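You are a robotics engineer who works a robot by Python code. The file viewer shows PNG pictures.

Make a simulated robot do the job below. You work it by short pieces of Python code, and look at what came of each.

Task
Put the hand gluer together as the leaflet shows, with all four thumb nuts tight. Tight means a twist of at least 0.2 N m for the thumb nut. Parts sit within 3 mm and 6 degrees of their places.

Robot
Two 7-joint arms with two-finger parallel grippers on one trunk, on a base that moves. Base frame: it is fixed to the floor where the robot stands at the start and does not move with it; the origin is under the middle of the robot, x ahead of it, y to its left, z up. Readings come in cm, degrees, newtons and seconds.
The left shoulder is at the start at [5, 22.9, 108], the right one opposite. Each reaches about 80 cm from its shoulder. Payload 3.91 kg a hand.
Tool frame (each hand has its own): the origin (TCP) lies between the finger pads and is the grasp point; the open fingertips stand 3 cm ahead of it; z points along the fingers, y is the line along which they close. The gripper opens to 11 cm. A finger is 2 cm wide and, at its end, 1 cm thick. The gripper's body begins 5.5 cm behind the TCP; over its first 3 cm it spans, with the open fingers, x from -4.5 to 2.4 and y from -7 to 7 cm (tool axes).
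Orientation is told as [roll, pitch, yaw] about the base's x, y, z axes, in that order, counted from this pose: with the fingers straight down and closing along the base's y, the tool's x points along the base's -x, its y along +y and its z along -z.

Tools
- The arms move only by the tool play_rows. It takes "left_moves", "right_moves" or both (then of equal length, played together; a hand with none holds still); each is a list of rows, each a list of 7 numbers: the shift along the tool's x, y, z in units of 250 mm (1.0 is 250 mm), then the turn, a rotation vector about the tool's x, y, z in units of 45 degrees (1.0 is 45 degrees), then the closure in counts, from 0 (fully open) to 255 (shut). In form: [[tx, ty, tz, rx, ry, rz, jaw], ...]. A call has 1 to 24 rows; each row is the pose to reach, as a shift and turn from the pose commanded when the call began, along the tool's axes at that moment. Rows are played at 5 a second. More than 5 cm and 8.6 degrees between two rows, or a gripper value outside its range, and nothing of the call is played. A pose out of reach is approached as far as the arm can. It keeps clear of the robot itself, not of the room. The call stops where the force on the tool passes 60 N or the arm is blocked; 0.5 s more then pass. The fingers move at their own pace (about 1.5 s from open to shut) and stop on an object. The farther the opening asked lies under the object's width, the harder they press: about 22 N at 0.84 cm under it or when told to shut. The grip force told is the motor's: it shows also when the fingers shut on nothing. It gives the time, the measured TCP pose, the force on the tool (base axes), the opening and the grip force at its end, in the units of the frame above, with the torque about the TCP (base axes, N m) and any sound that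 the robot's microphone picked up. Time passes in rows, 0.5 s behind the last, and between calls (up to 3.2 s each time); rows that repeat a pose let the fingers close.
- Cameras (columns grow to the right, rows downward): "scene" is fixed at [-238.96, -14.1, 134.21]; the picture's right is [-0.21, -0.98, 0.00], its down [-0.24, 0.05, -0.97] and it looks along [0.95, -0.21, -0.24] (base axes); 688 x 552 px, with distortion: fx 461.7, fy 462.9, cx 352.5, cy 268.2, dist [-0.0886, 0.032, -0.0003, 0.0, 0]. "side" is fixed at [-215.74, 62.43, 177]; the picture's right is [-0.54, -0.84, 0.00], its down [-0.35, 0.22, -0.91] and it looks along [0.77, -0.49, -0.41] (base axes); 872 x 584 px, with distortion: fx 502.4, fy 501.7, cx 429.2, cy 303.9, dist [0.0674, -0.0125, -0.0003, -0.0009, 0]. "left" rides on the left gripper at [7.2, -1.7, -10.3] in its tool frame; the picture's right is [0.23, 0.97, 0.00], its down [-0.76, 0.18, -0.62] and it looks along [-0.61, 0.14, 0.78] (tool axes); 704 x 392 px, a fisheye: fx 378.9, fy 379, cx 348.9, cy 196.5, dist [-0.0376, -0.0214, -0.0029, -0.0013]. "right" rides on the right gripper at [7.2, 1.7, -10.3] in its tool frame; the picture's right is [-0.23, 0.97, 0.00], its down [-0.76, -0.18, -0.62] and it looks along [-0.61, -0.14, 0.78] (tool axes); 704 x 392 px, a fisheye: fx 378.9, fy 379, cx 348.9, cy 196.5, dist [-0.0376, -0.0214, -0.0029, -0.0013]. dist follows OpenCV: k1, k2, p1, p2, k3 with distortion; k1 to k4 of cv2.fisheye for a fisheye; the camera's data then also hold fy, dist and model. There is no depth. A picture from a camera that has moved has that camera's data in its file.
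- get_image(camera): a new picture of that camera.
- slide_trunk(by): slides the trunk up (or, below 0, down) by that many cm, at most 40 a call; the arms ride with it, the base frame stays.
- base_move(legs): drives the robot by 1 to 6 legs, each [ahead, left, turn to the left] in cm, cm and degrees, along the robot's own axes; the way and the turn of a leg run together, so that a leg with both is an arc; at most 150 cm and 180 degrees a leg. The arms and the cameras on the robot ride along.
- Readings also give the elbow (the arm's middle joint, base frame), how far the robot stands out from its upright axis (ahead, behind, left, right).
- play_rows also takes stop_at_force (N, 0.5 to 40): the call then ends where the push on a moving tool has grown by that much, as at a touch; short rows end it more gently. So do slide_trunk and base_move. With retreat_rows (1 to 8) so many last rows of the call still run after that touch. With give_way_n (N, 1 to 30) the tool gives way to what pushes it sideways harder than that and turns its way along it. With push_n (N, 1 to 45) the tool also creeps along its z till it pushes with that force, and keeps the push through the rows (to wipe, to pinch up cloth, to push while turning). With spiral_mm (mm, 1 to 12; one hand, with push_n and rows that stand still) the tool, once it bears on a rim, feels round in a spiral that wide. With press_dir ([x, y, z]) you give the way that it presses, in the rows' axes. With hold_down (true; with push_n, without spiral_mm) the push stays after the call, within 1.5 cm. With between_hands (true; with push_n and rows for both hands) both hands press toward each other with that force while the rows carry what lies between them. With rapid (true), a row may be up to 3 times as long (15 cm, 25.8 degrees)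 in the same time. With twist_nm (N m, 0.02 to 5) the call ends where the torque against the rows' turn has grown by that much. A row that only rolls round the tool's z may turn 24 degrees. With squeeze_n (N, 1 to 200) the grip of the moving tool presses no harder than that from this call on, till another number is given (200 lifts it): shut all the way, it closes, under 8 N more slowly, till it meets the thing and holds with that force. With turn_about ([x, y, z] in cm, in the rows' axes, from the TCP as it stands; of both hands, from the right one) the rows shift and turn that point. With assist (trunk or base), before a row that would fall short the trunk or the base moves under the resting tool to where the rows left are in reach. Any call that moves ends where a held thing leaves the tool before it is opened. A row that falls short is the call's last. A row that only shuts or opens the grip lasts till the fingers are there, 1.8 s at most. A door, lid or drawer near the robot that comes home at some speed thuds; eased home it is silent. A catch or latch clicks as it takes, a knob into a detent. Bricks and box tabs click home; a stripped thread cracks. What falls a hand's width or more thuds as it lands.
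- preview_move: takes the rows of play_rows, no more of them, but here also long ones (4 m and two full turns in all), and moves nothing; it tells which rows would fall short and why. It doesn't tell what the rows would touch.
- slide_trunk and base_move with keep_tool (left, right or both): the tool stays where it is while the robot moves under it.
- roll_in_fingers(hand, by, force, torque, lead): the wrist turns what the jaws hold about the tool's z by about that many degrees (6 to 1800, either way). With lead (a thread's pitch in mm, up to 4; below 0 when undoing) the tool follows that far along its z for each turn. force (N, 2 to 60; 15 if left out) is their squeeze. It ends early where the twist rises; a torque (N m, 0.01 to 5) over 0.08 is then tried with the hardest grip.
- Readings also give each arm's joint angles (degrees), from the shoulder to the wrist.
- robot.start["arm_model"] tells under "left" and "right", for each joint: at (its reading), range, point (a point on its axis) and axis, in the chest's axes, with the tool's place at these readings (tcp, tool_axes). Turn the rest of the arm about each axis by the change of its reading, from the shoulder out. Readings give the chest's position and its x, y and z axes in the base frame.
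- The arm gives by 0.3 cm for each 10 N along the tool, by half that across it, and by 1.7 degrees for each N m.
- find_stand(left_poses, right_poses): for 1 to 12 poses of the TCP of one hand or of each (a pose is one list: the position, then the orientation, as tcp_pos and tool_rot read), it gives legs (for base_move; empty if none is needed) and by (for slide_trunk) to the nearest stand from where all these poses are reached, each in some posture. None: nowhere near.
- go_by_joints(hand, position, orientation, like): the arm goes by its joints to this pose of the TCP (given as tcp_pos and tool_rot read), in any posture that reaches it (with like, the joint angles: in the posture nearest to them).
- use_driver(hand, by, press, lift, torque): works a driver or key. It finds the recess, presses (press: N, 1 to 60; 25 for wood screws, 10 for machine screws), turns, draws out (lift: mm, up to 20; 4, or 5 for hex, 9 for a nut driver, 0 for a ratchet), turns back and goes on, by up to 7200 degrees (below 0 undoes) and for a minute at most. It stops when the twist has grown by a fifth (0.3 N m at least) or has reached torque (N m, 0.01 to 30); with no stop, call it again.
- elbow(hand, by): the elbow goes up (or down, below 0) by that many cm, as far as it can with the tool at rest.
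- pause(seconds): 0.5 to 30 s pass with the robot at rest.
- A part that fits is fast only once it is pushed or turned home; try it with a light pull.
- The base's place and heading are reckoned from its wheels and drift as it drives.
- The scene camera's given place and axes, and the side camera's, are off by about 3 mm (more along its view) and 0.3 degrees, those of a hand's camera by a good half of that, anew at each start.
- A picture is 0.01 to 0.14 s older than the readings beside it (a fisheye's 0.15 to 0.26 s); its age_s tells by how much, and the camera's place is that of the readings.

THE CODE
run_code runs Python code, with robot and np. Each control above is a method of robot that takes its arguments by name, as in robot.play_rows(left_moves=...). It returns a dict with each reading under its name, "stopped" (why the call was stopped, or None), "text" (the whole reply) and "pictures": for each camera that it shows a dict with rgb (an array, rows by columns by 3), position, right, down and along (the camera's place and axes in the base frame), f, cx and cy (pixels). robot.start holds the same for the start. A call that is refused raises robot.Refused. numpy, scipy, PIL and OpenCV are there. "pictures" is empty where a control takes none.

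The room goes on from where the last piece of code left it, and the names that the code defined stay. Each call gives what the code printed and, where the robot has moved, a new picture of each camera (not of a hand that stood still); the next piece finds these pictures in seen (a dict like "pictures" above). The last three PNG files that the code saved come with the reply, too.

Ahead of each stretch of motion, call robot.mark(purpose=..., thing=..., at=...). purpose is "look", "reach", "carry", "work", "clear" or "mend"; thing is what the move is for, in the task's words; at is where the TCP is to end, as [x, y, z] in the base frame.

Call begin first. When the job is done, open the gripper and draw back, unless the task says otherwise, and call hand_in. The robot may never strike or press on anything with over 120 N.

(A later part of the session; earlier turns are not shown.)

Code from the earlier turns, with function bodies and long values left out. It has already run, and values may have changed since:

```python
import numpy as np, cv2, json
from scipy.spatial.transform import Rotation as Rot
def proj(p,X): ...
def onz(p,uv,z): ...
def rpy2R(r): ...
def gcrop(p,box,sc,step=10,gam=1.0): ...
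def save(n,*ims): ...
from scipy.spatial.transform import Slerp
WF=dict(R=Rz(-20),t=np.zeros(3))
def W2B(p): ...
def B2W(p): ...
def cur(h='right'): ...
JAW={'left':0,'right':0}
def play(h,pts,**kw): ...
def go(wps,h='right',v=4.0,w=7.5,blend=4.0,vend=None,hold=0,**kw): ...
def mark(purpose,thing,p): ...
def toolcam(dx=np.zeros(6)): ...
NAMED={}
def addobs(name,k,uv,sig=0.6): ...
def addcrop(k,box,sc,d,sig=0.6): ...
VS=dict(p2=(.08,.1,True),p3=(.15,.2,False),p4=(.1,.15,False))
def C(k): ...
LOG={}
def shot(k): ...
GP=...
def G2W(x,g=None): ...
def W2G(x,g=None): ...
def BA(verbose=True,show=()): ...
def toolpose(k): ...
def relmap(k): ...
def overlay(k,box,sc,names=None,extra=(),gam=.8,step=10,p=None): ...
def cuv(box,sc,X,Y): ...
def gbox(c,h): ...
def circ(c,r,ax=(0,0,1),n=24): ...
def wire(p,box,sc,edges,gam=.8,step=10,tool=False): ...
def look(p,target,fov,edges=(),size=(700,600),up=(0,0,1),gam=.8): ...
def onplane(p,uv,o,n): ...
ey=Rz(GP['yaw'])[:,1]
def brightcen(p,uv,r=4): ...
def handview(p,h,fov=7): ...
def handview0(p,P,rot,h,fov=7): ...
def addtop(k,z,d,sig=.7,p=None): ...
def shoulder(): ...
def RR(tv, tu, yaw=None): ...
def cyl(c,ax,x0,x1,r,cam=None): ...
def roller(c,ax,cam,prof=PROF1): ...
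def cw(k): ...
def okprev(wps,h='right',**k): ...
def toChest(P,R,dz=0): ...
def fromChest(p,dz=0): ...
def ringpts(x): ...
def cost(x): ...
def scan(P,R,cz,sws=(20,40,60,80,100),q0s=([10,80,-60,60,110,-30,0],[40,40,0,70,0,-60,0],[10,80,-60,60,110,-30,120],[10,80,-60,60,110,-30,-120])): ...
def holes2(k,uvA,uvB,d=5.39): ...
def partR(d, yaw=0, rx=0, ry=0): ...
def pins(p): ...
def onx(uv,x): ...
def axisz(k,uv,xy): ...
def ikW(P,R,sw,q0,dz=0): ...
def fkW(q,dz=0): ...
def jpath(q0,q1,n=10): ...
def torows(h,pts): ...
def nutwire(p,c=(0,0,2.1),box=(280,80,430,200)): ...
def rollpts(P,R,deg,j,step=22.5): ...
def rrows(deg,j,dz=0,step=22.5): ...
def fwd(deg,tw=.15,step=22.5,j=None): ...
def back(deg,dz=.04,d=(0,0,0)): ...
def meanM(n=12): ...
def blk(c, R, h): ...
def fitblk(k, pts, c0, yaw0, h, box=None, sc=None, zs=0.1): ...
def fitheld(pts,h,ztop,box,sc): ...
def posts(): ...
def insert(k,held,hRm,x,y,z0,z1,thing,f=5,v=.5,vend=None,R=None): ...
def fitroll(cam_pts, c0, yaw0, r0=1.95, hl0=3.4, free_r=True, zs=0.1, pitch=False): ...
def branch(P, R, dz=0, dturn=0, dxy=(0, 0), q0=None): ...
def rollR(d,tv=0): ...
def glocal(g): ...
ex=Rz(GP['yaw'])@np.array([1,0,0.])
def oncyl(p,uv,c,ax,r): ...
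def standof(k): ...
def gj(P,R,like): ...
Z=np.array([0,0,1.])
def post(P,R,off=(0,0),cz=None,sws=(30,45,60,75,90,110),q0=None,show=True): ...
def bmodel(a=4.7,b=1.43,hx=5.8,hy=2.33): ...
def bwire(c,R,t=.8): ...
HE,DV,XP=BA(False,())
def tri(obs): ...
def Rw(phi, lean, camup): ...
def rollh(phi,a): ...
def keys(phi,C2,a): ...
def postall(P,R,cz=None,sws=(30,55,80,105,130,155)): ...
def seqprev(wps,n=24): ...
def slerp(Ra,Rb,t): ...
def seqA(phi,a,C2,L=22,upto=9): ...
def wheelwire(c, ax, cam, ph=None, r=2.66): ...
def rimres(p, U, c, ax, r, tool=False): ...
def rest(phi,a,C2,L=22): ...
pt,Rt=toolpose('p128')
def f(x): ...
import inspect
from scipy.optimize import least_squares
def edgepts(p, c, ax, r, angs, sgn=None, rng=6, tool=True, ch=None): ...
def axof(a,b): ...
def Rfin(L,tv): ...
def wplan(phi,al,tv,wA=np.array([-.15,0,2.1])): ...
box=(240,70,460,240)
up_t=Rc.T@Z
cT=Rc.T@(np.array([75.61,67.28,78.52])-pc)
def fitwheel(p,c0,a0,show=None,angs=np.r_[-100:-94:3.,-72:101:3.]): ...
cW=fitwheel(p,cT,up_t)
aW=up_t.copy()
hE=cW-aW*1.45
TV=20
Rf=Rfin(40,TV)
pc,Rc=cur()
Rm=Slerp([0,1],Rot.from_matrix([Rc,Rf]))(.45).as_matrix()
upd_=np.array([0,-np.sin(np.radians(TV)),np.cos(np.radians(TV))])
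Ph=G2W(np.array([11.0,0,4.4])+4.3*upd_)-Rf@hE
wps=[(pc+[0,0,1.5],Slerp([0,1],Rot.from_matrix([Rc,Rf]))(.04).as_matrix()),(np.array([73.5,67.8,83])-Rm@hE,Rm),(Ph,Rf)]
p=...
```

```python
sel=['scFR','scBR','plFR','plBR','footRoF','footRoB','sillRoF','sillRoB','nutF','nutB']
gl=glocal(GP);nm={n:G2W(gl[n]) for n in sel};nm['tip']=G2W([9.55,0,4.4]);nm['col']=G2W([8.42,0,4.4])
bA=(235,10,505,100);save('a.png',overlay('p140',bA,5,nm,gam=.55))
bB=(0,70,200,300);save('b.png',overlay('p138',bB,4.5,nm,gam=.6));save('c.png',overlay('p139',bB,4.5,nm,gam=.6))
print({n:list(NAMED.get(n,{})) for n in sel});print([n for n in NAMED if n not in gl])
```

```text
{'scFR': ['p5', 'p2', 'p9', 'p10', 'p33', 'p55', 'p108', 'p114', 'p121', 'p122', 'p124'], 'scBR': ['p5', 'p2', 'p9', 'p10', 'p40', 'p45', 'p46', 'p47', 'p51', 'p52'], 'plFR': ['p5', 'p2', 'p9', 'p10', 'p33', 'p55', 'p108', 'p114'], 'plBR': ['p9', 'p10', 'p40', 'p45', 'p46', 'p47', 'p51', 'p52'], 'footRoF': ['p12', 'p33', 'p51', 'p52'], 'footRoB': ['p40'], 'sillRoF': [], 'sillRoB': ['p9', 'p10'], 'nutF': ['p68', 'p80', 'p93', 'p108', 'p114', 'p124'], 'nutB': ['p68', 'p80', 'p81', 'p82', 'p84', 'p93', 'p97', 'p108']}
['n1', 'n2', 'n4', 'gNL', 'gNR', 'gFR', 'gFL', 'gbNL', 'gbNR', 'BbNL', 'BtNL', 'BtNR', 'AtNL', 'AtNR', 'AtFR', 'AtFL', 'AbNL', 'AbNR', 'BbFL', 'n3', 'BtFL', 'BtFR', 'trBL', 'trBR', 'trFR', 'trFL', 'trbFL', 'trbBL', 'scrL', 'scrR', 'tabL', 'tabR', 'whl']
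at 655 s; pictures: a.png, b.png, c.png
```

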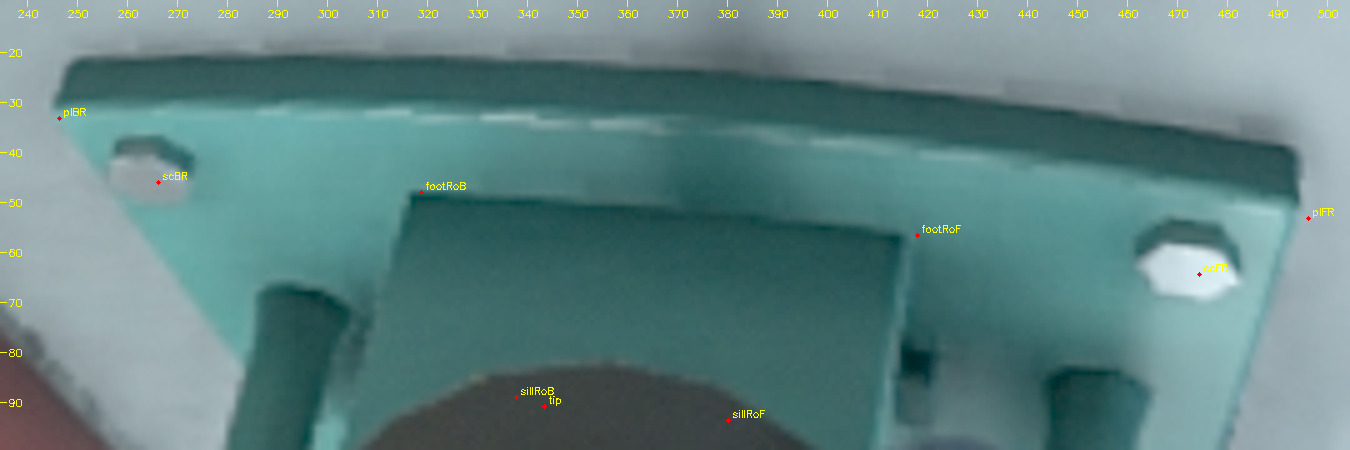

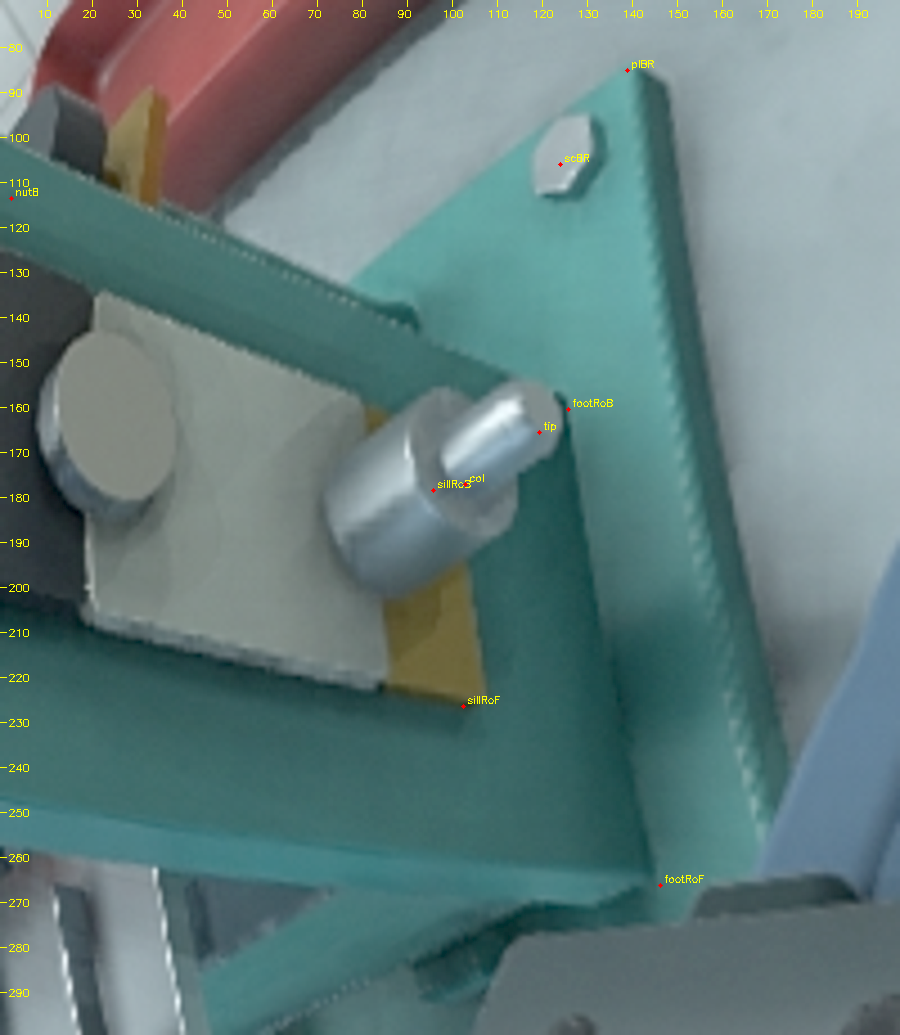

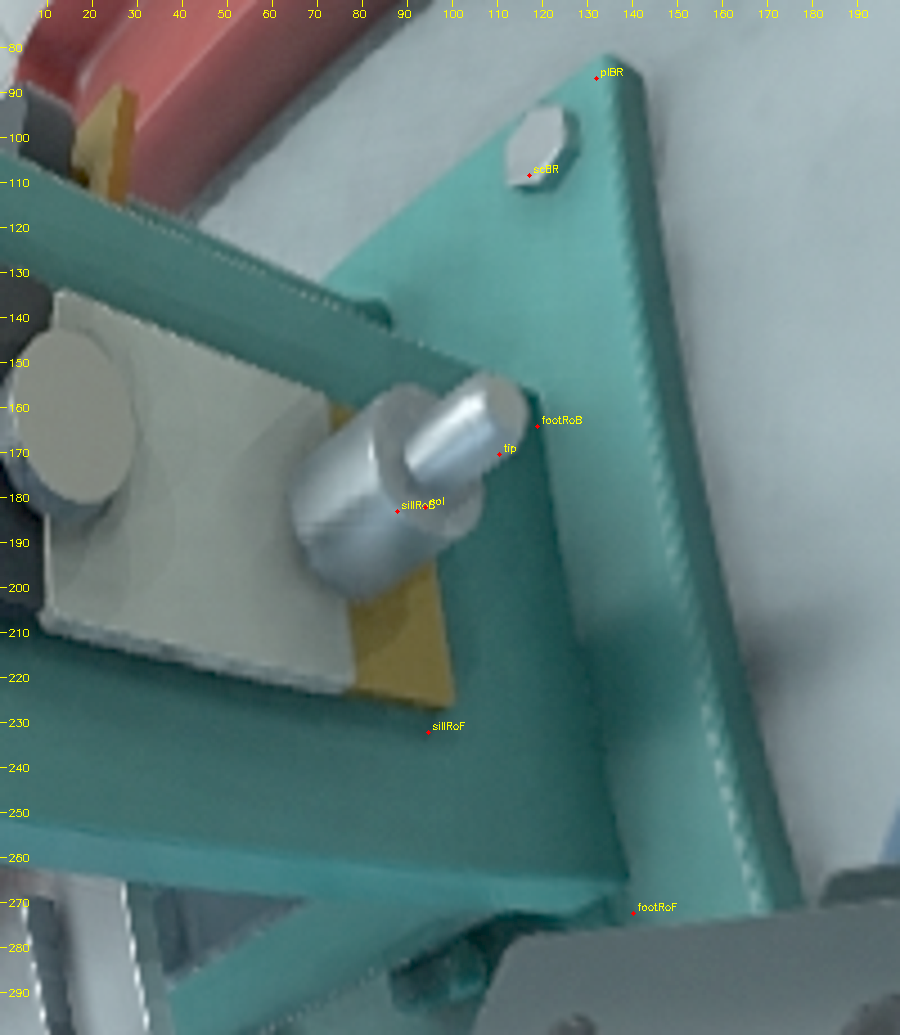

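```python
addcrop('p140',bA,5,{'plBR':(55,107),'scBR':(150,180),'footRoB':(412,194),'footRoF':(902,236),'scFR':(1188,273),'plFR':(1297,207)})
addcrop('p138',bB,4.5,{'plBR':(635,65),'scBR':(563,155),'footRoB':(565,397),'footRoF':(654,878)})
addcrop('p139',bB,4.5,{'plBR':(606,53),'scBR':(536,146),'footRoB':(538,395),'footRoF':(630,878)})
for k in('p138','p139','p140'): VS[k]=(.3,.25,False)
HE,DV,XP=BA(False,());tc=toolcam(HE)
for k in('p138','p139','p140'):
    print(k,DV[k],{n:np.round(proj(C(k),W2B(G2W(glocal(GP)[n])))-NAMED[n][k][0],1).tolist() for n in NAMED if k in NAMED[n]})
ey=np.cross(Z,ex)
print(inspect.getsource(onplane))
for k,t,c in(('p138',(543,413),(466,464)),('p139',(510,408),(432,464))):
    for q in(t,c):
        uv=cuv(bB,4.5,*q);print(k,[np.round(W2G(onplane(C(k),uv,G2W([0,y,0]),ey)),2).tolist() for y in(0,.1)])
pt,Rt=toolpose('p140');print(W2G(pt+Rt@hE),Rt@aW,W2G(cur()[0]+cur()[1]@hE))
cW2=fitwheel(C('p140'),cW,aW);cW1=fitwheel(C('p139'),cW,aW)
box=(260,70,440,235)
save('a.png',gcrop(C('p139'),box,4,10,.45),gcrop(C('p140'),box,4,10,.45))
```

```text
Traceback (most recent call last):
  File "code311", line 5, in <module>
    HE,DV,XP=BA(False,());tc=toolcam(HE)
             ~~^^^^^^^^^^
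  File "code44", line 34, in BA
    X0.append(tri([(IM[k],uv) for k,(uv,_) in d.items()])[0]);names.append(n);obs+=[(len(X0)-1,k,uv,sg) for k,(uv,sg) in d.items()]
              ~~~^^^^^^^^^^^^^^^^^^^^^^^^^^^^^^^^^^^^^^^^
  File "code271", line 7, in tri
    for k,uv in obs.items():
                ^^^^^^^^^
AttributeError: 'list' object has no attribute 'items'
at 655 s; pictures: none, as the robot has not moved
```

```python
_trid=tri
def tri(obs):
    if isinstance(obs,dict): return _trid(obs)
    A=np.zeros((3,3));b=np.zeros(3)
    for p_,uv in obs:
        o=np.array(p_['position'],float);d=onz(p_,uv,o[2]-10)-o
        d=d/np.linalg.norm(d);M=np.eye(3)-np.outer(d,d);A+=M;b+=M@o
    return np.linalg.solve(A,b),None
HE,DV,XP=BA(False,());tc=toolcam(HE);print(HE)
for k in('p138','p139','p140'):
    print(k,DV[k],{n:np.round(proj(C(k),W2B(G2W(glocal(GP)[n])))-NAMED[n][k][0],1).tolist() for n in NAMED if k in NAMED[n]})
ey=np.cross(Z,ex)
for k,t,c in(('p138',(543,413),(466,464)),('p139',(510,408),(432,464))):
    for q in(t,c):
        uv=cuv(bB,4.5,*q);print(k,[np.round(W2G(onplane(C(k),uv,G2W([0,y,0]),ey)),2).tolist() for y in(0,.1)])
pt,Rt=toolpose('p140');print(W2G(pt+Rt@hE),Rt@aW,W2G(cur()[0]+cur()[1]@hE))
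cW2=fitwheel(C('p140'),cW,aW);cW1=fitwheel(C('p139'),cW,aW)
box=(260,70,440,235)
save('a.png',gcrop(C('p139'),box,4,10,.45),gcrop(C('p140'),box,4,10,.45))
```

```text
[ 0.03  0.06  0.08 -0.08  0.05  0.06]
p138 [-0.04 -0.07 -0.06  0.17 -0.14  0.25] {'scBR': [-0.2, 0.1], 'plBR': [-1.1, -0.7], 'footRoF': [0.4, -0.3], 'footRoB': [0.5, 0.8]}
p139 [-0.22 -0.27 -0.02  0.05 -0.04  0.19] {'scBR': [-0.2, 0.3], 'plBR': [-0.5, -0.3], 'footRoF': [0.1, 0.0], 'footRoB': [0.5, 0.0]}
p140 [-0.04 -0.13  0.07  0.05 -0.12  0.05] {'scFR': [-0.0, -0.4], 'scBR': [0.1, -0.0], 'plFR': [-0.4, 1.6], 'plBR': [-0.5, 1.7], 'footRoF': [0.8, -0.7], 'footRoB': [0.2, -0.8]}
p138 [[9.67, 0.0, 4.44], [9.55, 0.1, 4.3]]
p138 [[8.54, 0.0, 4.46], [8.41, 0.1, 4.33]]
p139 [[9.64, 0.0, 4.38], [9.52, 0.1, 4.25]]
p139 [[8.45, 0.0, 4.38], [8.32, 0.1, 4.25]]
[11.34 -1.7   8.26] [ 1.   -0.03  0.  ] [11.23 -1.57  8.47]
rim [ 0.03 -0.03  2.1 ] 0.64 cap offset y, across, r [0.04 0.12 0.77] 0.58 cap px [345.29 142.1 ]
rim [ 0.02 -0.02  1.89] 1.24 cap offset y, across, r [0.02 0.09 0.75] 0.29 cap px [345.32 144.83]
at 655 s; pictures: a.png
```

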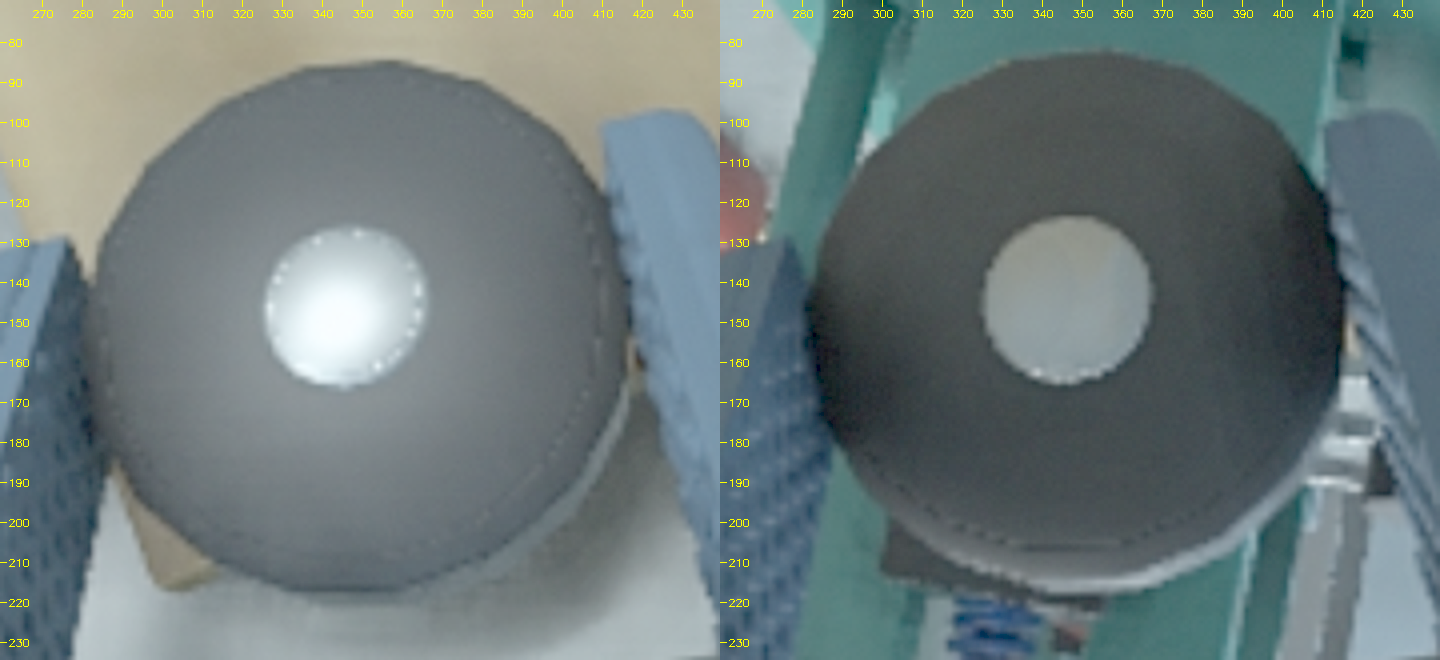

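```python
def fitw2(p,c0,a0,free=True,show=None):
    sets=[]
    for dz,r_,an,rg in((0,2.65,np.arange(-65,66,4.),3),(0,2.65,np.arange(135,230,4.),2.0),(-.88,2.65,np.arange(135,225,4.),2.5),(.47,.76,np.arange(0,360,15.),3)):
        sets.append((dz,r_,np.array([e[0] for e in edgepts(p,c0+a0*dz,a0,r_,an,rng=rg)])))
    def un(x):
        a=Rot.from_rotvec(np.radians(x[3])*np.array([0,1,0])+np.radians(x[4])*np.cross([0,1,0],a0)).apply(a0);return x[:3],a
    def f(x):
        c,a=un(x);o=[]
        for i,(dz,r_,U) in enumerate(sets): o+=rimres(p,U,c+a*(dz+(x[6] if i==3 else x[7] if i==2 else 0)),a,r_+(x[5] if i==3 else 0),True)
        return np.r_[np.array(o)/.4,x[3]/(5 if free else .01),x[4]/1.,x[6]/.05,x[7]/.05]
    s=least_squares(f,np.r_[c0,0,0,0,0,0],loss='soft_l1');c,a=un(s.x);sd=np.sqrt(np.diag(np.linalg.inv(s.jac.T@s.jac)))
    print(np.round(s.x,2),'sd',np.round(sd,2),'rms',round(np.sqrt(np.mean(s.fun**2))*.4,2),'hub end',c-a*1.3)
    if show:
        im=wire(p,box,5.5,circ(c,2.65,a)+circ(c-a*.88,2.65,a)+circ(c+a*.47,.76,a),tool=True,gam=.45)
        for _,_,U in sets:
            for uv in U:
                X,Y=((uv-box[:2]+.5)*5.5).astype(int);cv2.circle(im,(X,Y),2,(0,255,255),-1)
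        save(show,im)
    return c,a
c_,a_=fitw2(C('p140'),cW2,aW);c_,a_=fitw2(C('p140'),c_,a_,show='a.png');print(c_,a_,np.degrees(np.arctan2(a_[0],-a_[2])))
fitw2(C('p140'),cW2,aW,free=False)
k='p138';Rk=toolpose(k)[1];fitw2(C(k),np.array([-.34,-.01,2.19]),Rk.T@Z,show='b.png');
```

```text
[ 0.08 -0.01  1.98  0.44  0.09  0.   -0.19 -0.  ] sd [0.02 0.01 0.02 0.39 0.35 0.01 0.02 0.04] rms 0.75 hub end [-0.91 -0.01  2.82]
[ 0.07 -0.01  1.97  0.66  0.09  0.02 -0.22 -0.02] sd [0.02 0.   0.02 0.4  0.35 0.   0.02 0.04] rms 0.54 hub end [-0.91 -0.    2.82]
[ 0.07 -0.01  1.97] [ 0.75 -0.   -0.66] 48.89819103089749
[ 0.09 -0.    1.96  0.    0.07  0.01 -0.21  0.02] sd [0.01 0.   0.01 0.01 0.35 0.01 0.02 0.04] rms 0.76 hub end [-0.91 -0.    2.8 ]
[-0.33 -0.    2.17  0.26 -0.04 -0.   -0.2  -0.04] sd [0.02 0.01 0.02 0.42 0.35 0.   0.02 0.05] rms 0.57 hub end [-1.33  0.    3.  ]
at 655 s; pictures: a.png, b.png
```

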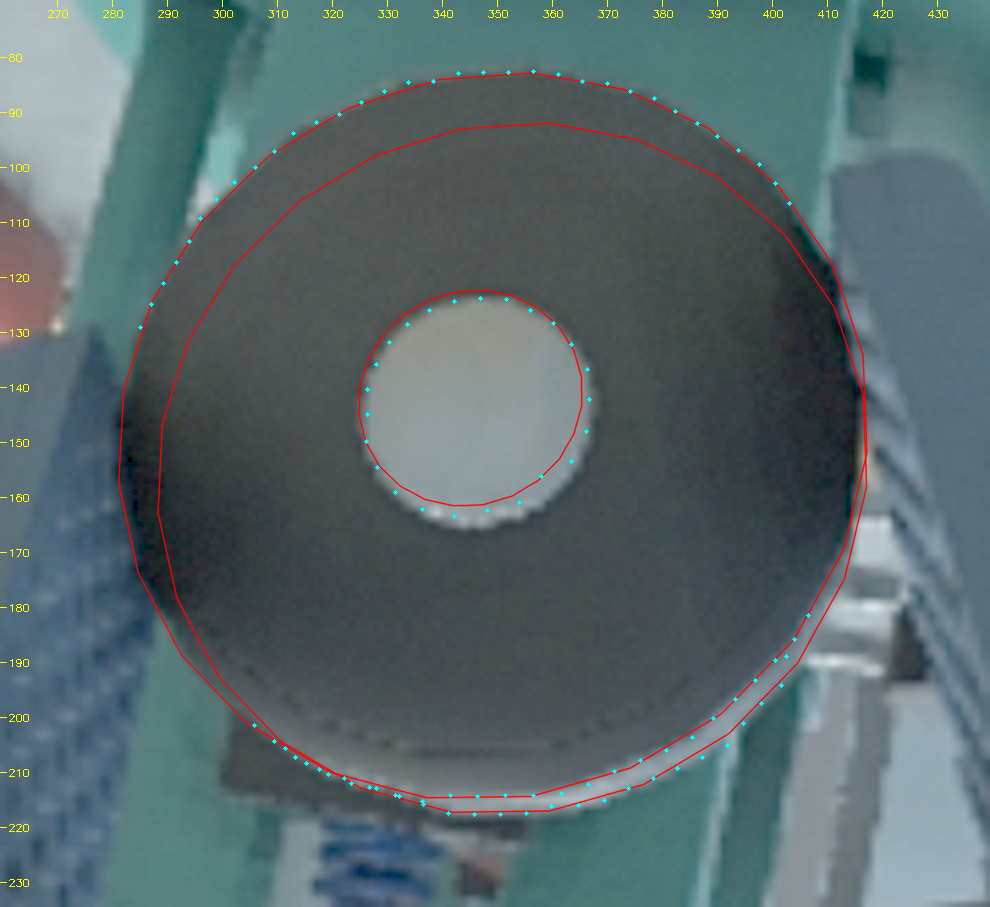

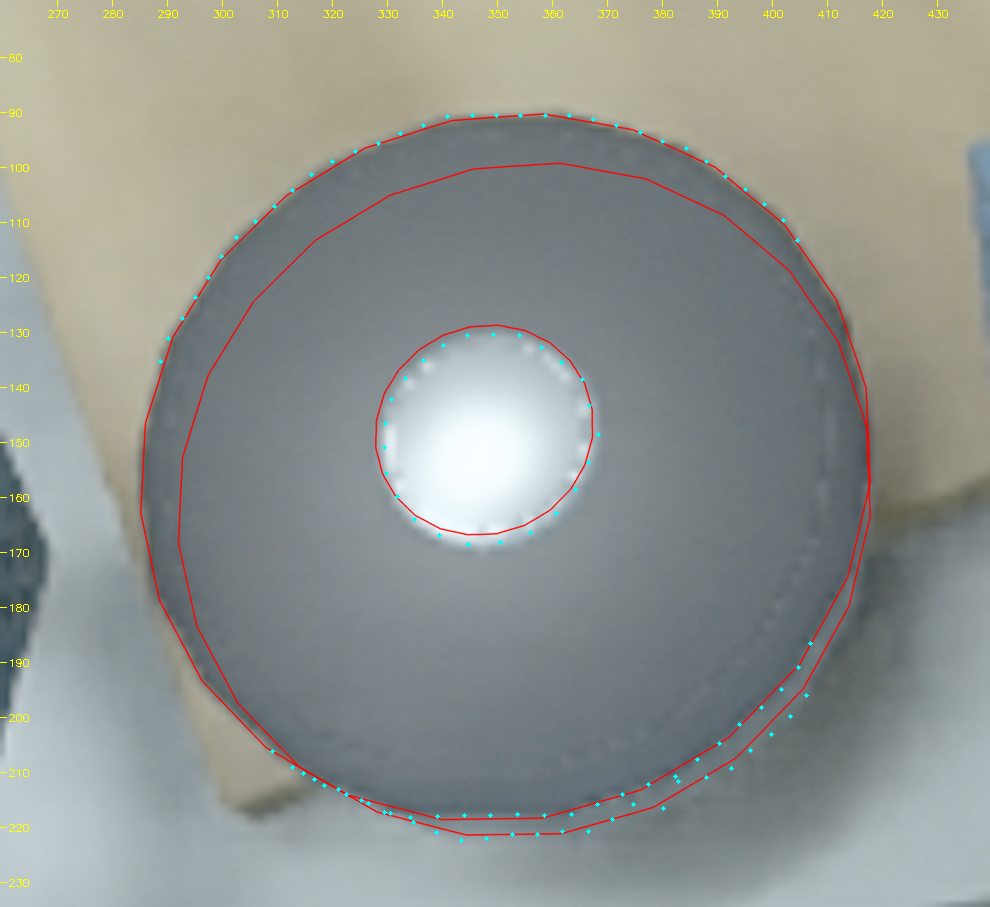

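```python
aW=np.array([np.sin(np.radians(49.4)),0,-np.cos(np.radians(49.4))]);cW=np.array([.08,-.01,1.97]);hE=cW-aW*1.3
ims=[]
for k in['p88','p89','p97','p98','p121','p122','p108','p114']:
    pk=C(k);cp=B2W(pk['position']);uv=proj(pk,W2B(G2W([9,0,4.4])))
    print(k,np.round(W2G(cp),1),np.round(uv),k in DV)
    ed=cyl(G2W([0,0,4.4]),ex,8.45,9.6,.39,cp)+cyl(G2W([0,0,4.4]),ex,7,8.45,.8,cp)
    im,_=look(pk,G2W([8.6,0,4.4]),2*np.degrees(np.arctan(1.9/np.linalg.norm(cp-G2W([8.6,0,4.4])))),ed,size=(380,380),up=(0,1,0))
    cv2.putText(im,k,(5,15),0,.5,(255,255,0),1);ims.append(im)
save('a.png',np.vstack([np.hstack(ims[:4]),np.hstack(ims[4:])]))
```

```text
p88 [ 3.8 -7.9 27.1] [297.  76.] True
p89 [ 4.2 -7.6 22.6] [288. 104.] True
p97 [ 4.2 -7.5 26.3] [300.  82.] True
p98 [ 4.1 -7.2 24.5] [292.  88.] False
p121 [ 9.9  4.1 28.8] [370.   1.] True
p122 [ 9.9  3.8 28. ] [371.   5.] True
p108 [ 3.8 -1.9 29.5] [334.   2.] True
p114 [-2.1  3.9 28.8] [525. -57.] True
at 655 s; pictures: a.png
```

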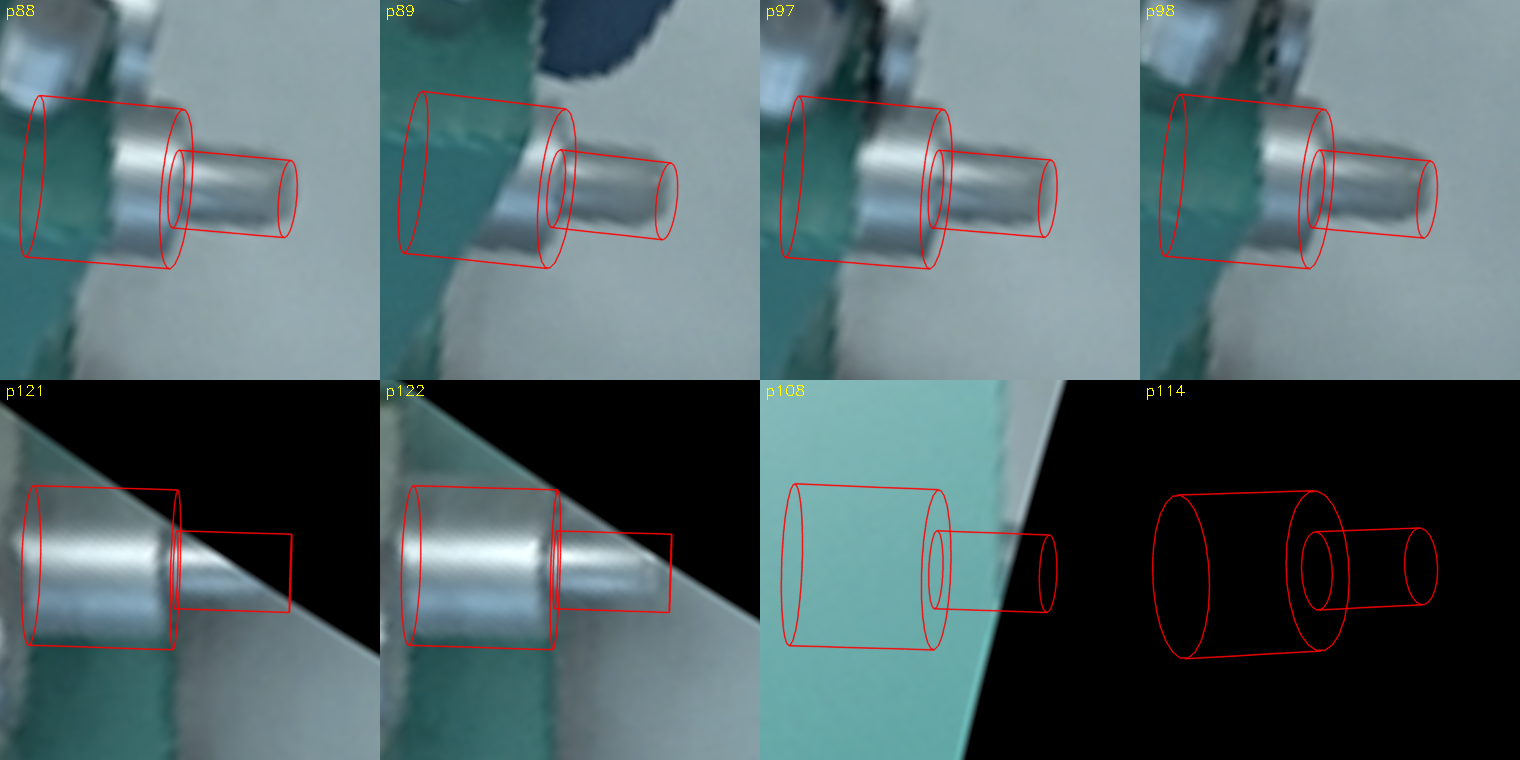

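```python
SY,SZ=.07,4.32
Rf=Rfin(40.6,TV);print(Rf@aW,ex)
m=relmap('p140');Pt,Rt=m(G2W([10.15,SY,SZ])-Rf@hE,Rf);Pa,_=m(G2W([10.7,SY-.3,SZ+.9])-Rf@hE,Rf)
wps=[(Pa,Rt),(Pt,Rt)]
if okprev(wps,v=1.2,blend=.8):
    r=go(wps,v=1.2,blend=.8,hold=3)
    p=shot('p141');gl=glocal(GP);nm={n:G2W(gl[n]) for n in gl if n.startswith(('sc','pl','foot','nut','RF','RB'))};nm['red']=G2W([7,0,8.4])
    save('a.png',overlay('p141',(190,60,560,290),3.6,nm,gam=.55))
```

```text
[ 1.   -0.02  0.  ] [ 1.   -0.02  0.  ]
6 rows: every row is in reach
t 657.0 stop None | p [69.85 69.81 82.82] rpy [-25.4 -37.7 105.4] F [ 0.3 -0.6 -0.6] M [0.02 0.02 0.  ] w 5.25 g 20.8
   q [6.6, 86.7, -103.2, 62.9, 49.7, 63.7, -9.7] elbow [ 69.3  58.5 122.7] chest z 126.7
   >> right_mean force: [0.15, 0.1, -0.38]
   >> right joints allow a turn about the tool's z of: [180.0, -160.0]
p141 cam in tool [  7.22   1.8  -10.47] rot [0.26 0.   0.23]
at 657 s; pictures: scene, right, side, a.png
```

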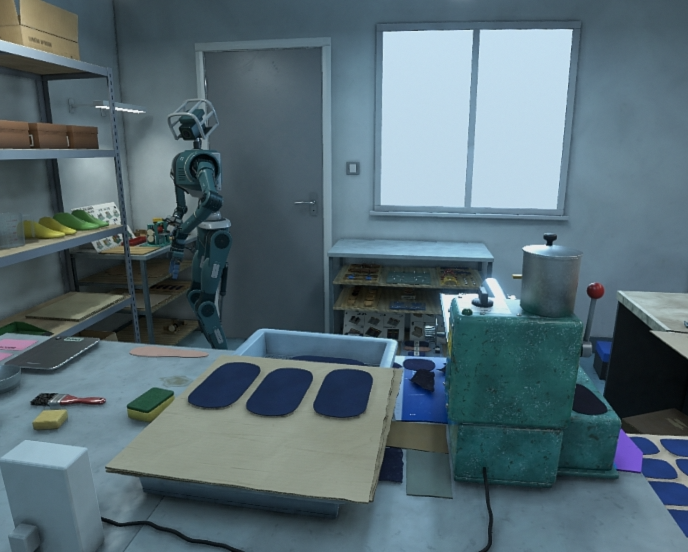

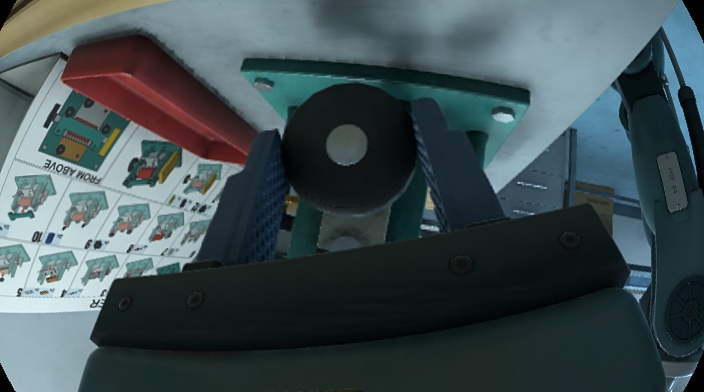

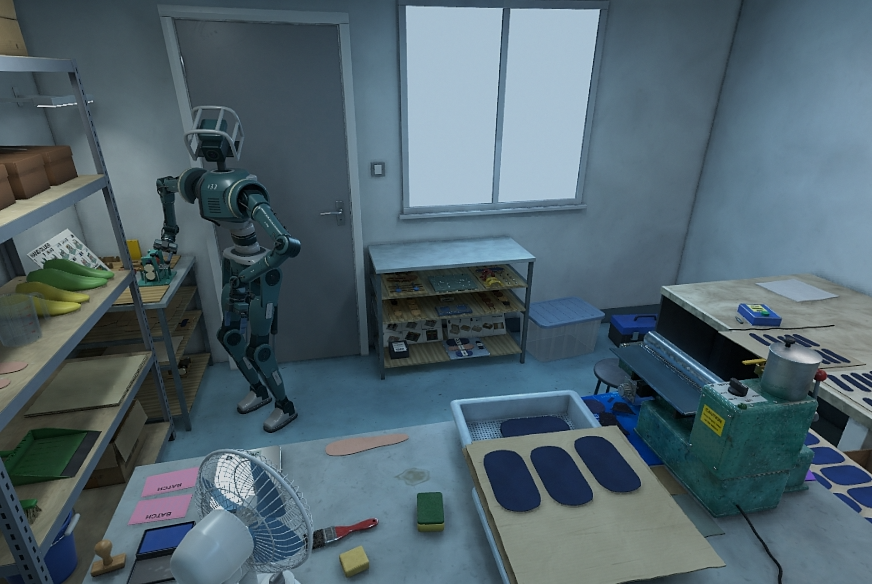

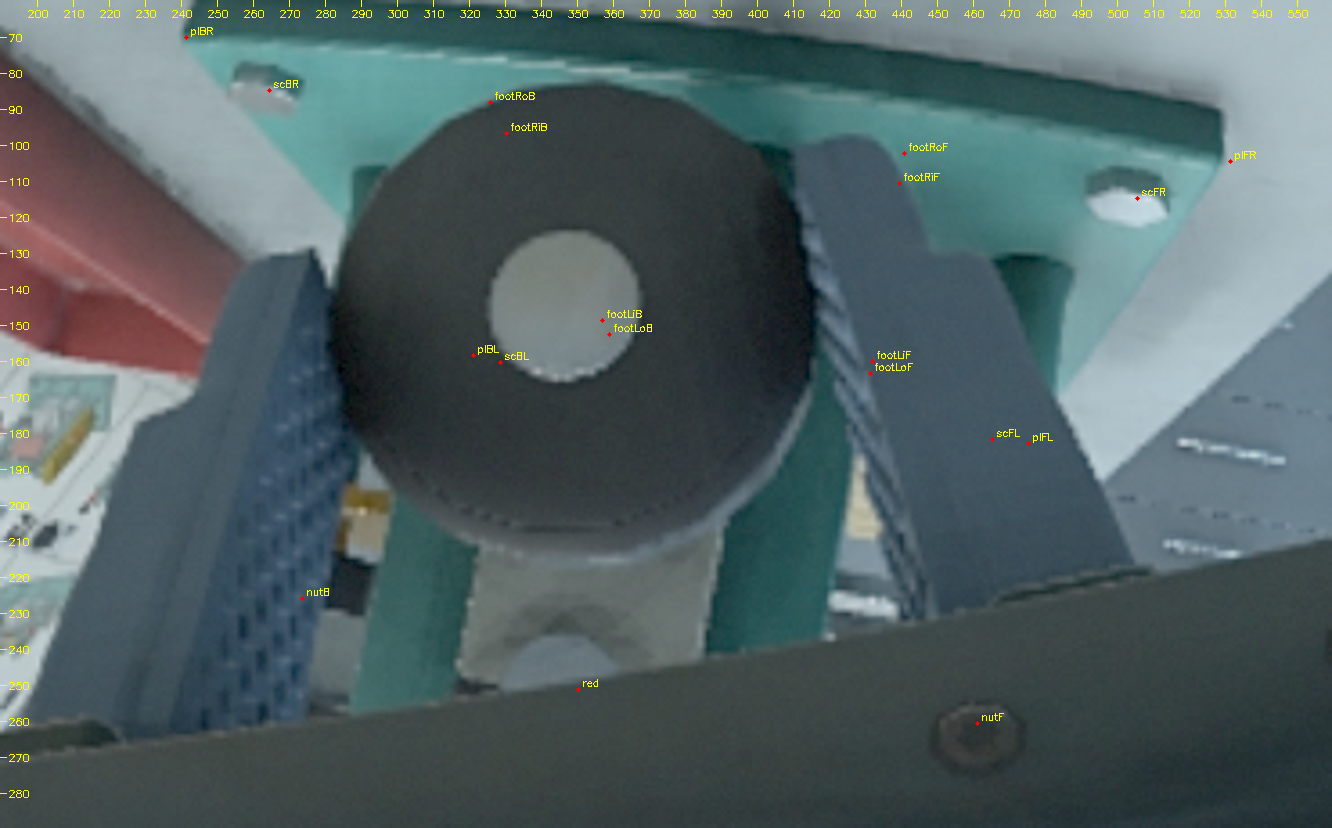

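```python
b1=(230,50,290,105);b2=(480,80,540,135)
save('a.png',overlay('p141',b1,10,nm,gam=.6),overlay('p141',b2,10,nm,gam=.6))
b3=(235,15,295,70);b4=(445,30,505,85)
save('b.png',overlay('p140',b3,10,nm,gam=.6),overlay('p140',b4,10,nm,gam=.6))
```

```text
at 657 s; pictures: a.png, b.png
```

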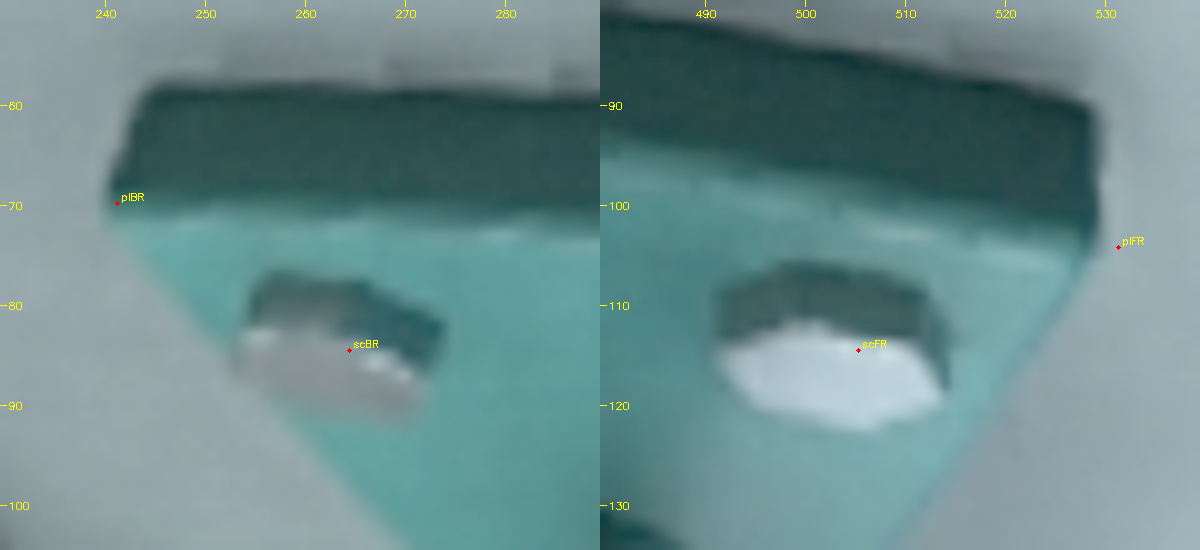

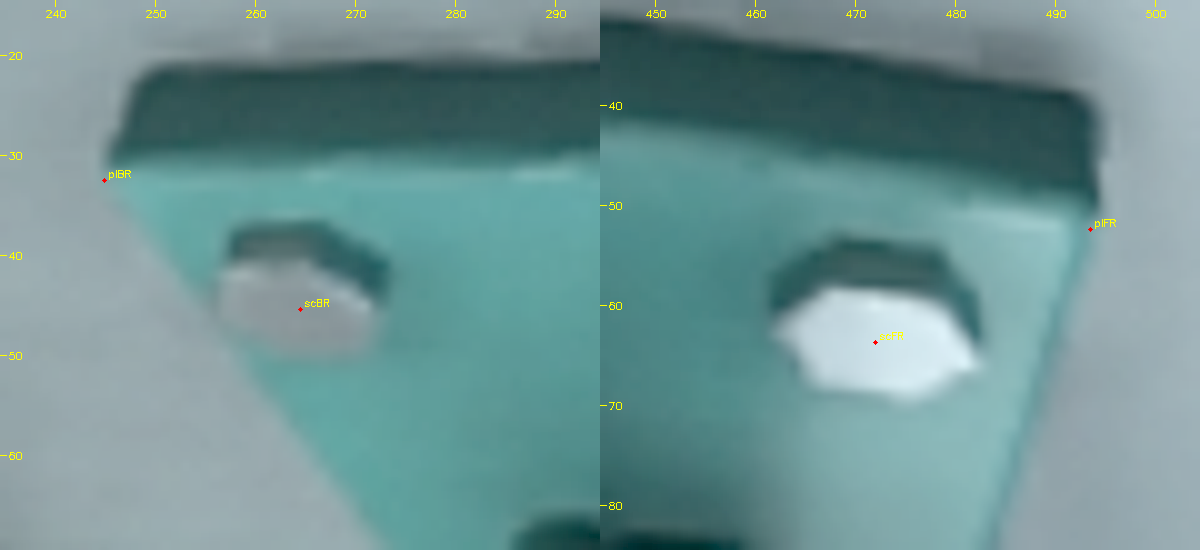

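```python
addcrop('p141',b1,10,{'scBR':(329,374),'plBR':(104,224)},.5);addcrop('p141',b2,10,{'scFR':(233,376),'plFR':(493,266)},.5)
addcrop('p140',b3,10,{'plBR':(104,178)},.6);addcrop('p140',b4,10,{'plFR':(493,224)},.6)
VS['p141']=(.3,.25,False);HE,DV,XP=BA(False,());tc=toolcam(HE)
k='p141';print(DV[k],{n:np.round(proj(C(k),W2B(G2W(glocal(GP)[n])))-NAMED[n][k][0],1).tolist() for n in NAMED if k in NAMED[n]})
c_,a_=fitw2(C(k),cW,aW)
pt,Rt=toolpose(k);print('hub end',W2G(pt+Rt@(c_-a_*1.3)),W2G(pt+Rt@hE),'axis',Rt@aW,Rt@a_,'reading',W2G(cur()[0]+cur()[1]@hE))
ed=[(G2W([6.37,y,3]),G2W([6.37,y,9])) for y in(-3.15,-1.52,1.52,3.15)]
ed=[(a+(b-a)*i/6,a+(b-a)*(i+1)/6) for a,b in ed for i in range(6)]
save('a.png',wire(C(k),(270,170,450,275),6,ed,gam=.5))
```

```text
[ 0.02 -0.12 -0.08 -0.02 -0.06  0.02] {'scFR': [0.0, -0.3], 'scBR': [0.3, -0.1], 'plFR': [-0.0, 0.3], 'plBR': [-0.3, 0.1]}
[ 0.08 -0.    1.97  0.65 -0.61  0.02 -0.24 -0.01] sd [0.02 0.01 0.02 0.48 0.45 0.   0.03 0.04] rms 0.83 hub end [-0.9  -0.02  2.83]
hub end [10.07  0.07  4.39] [10.07  0.06  4.4 ] axis [ 1.   -0.02 -0.  ] [ 1.   -0.03  0.01] reading [9.97 0.24 4.5 ]
at 657 s; pictures: a.png
```

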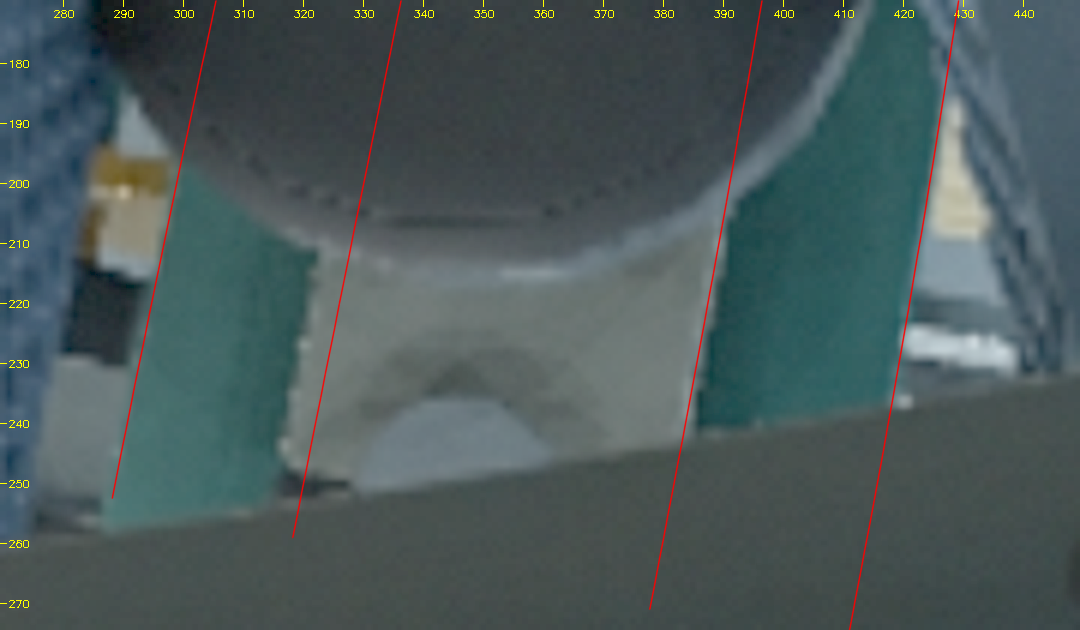

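```python
m=relmap('p141');pt,Rt=toolpose('p141');pc,Rc=cur();g0=W2G(pt+Rt@hE)
Pof=lambda x,y=SY,z=4.34:m(G2W([x,y,z])-Rt@hE,Rt)[0]
mark('work','hand wheel',Pof(8.4))
pts=[(Pof(x),Rc,JAW['right']) for x in(9.9,9.7,9.5,9.3,9.1,8.9,8.7,8.55,8.4,8.25,8.1)]
r=play('right',pts,stop_at_force=5);print(r['text'][-300:])
p=shot('p142');print(W2G(cur()[0]+cur()[1]@hE)-W2G(pc+Rc@hE)+g0)
save('a.png',overlay('p142',(190,40,560,270),3.6,nm,gam=.55))
```

```text
t 659.7 stop stopped in row 11 (right hand): the force on the tool changed by as much as was asked; the commanded pose now lies on the row's line, as far along as the tool got | p [68.45 69.75 82.9 ] rpy [-25.7 -37.8 105.3] F [ 1.1 -0.2 -0.2] M [ 0.02 -0.06 -0.01] w 5.25 g 21.0
   q [7.6, 87.9, -102.1, 66.7, 49.3, 60.6, -10.7] elbow [ 69.4  58.8 123.7] chest z 126.7
   >> right joints allow a turn about the tool's z of: [180.0, -160.0]
   >> heard: snap
   >> stopped in row 11 (right hand): the force on the tool changed by as much as was asked; the commanded pose now lies on the row's line, as far along as the tool got
t position: [35.02, 11.21, 126.7]
chest axes: [[-0.2853, 0.9584, 0.0001], [-0.9584, -0.2853, 0.0001], [0.0001, -0.0001, 1.0]]
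heard: snap
stopped in row 11 (right hand): the force on the tool changed by as much as was asked; the commanded pose now lies on the row's line, as far along as the tool got
p142 cam in tool [  7.3    1.68 -10.32] rot [0.05 0.18 0.06]
[ 8.68 -0.02  4.48]
at 660 s; pictures: scene, right, side, a.png
```

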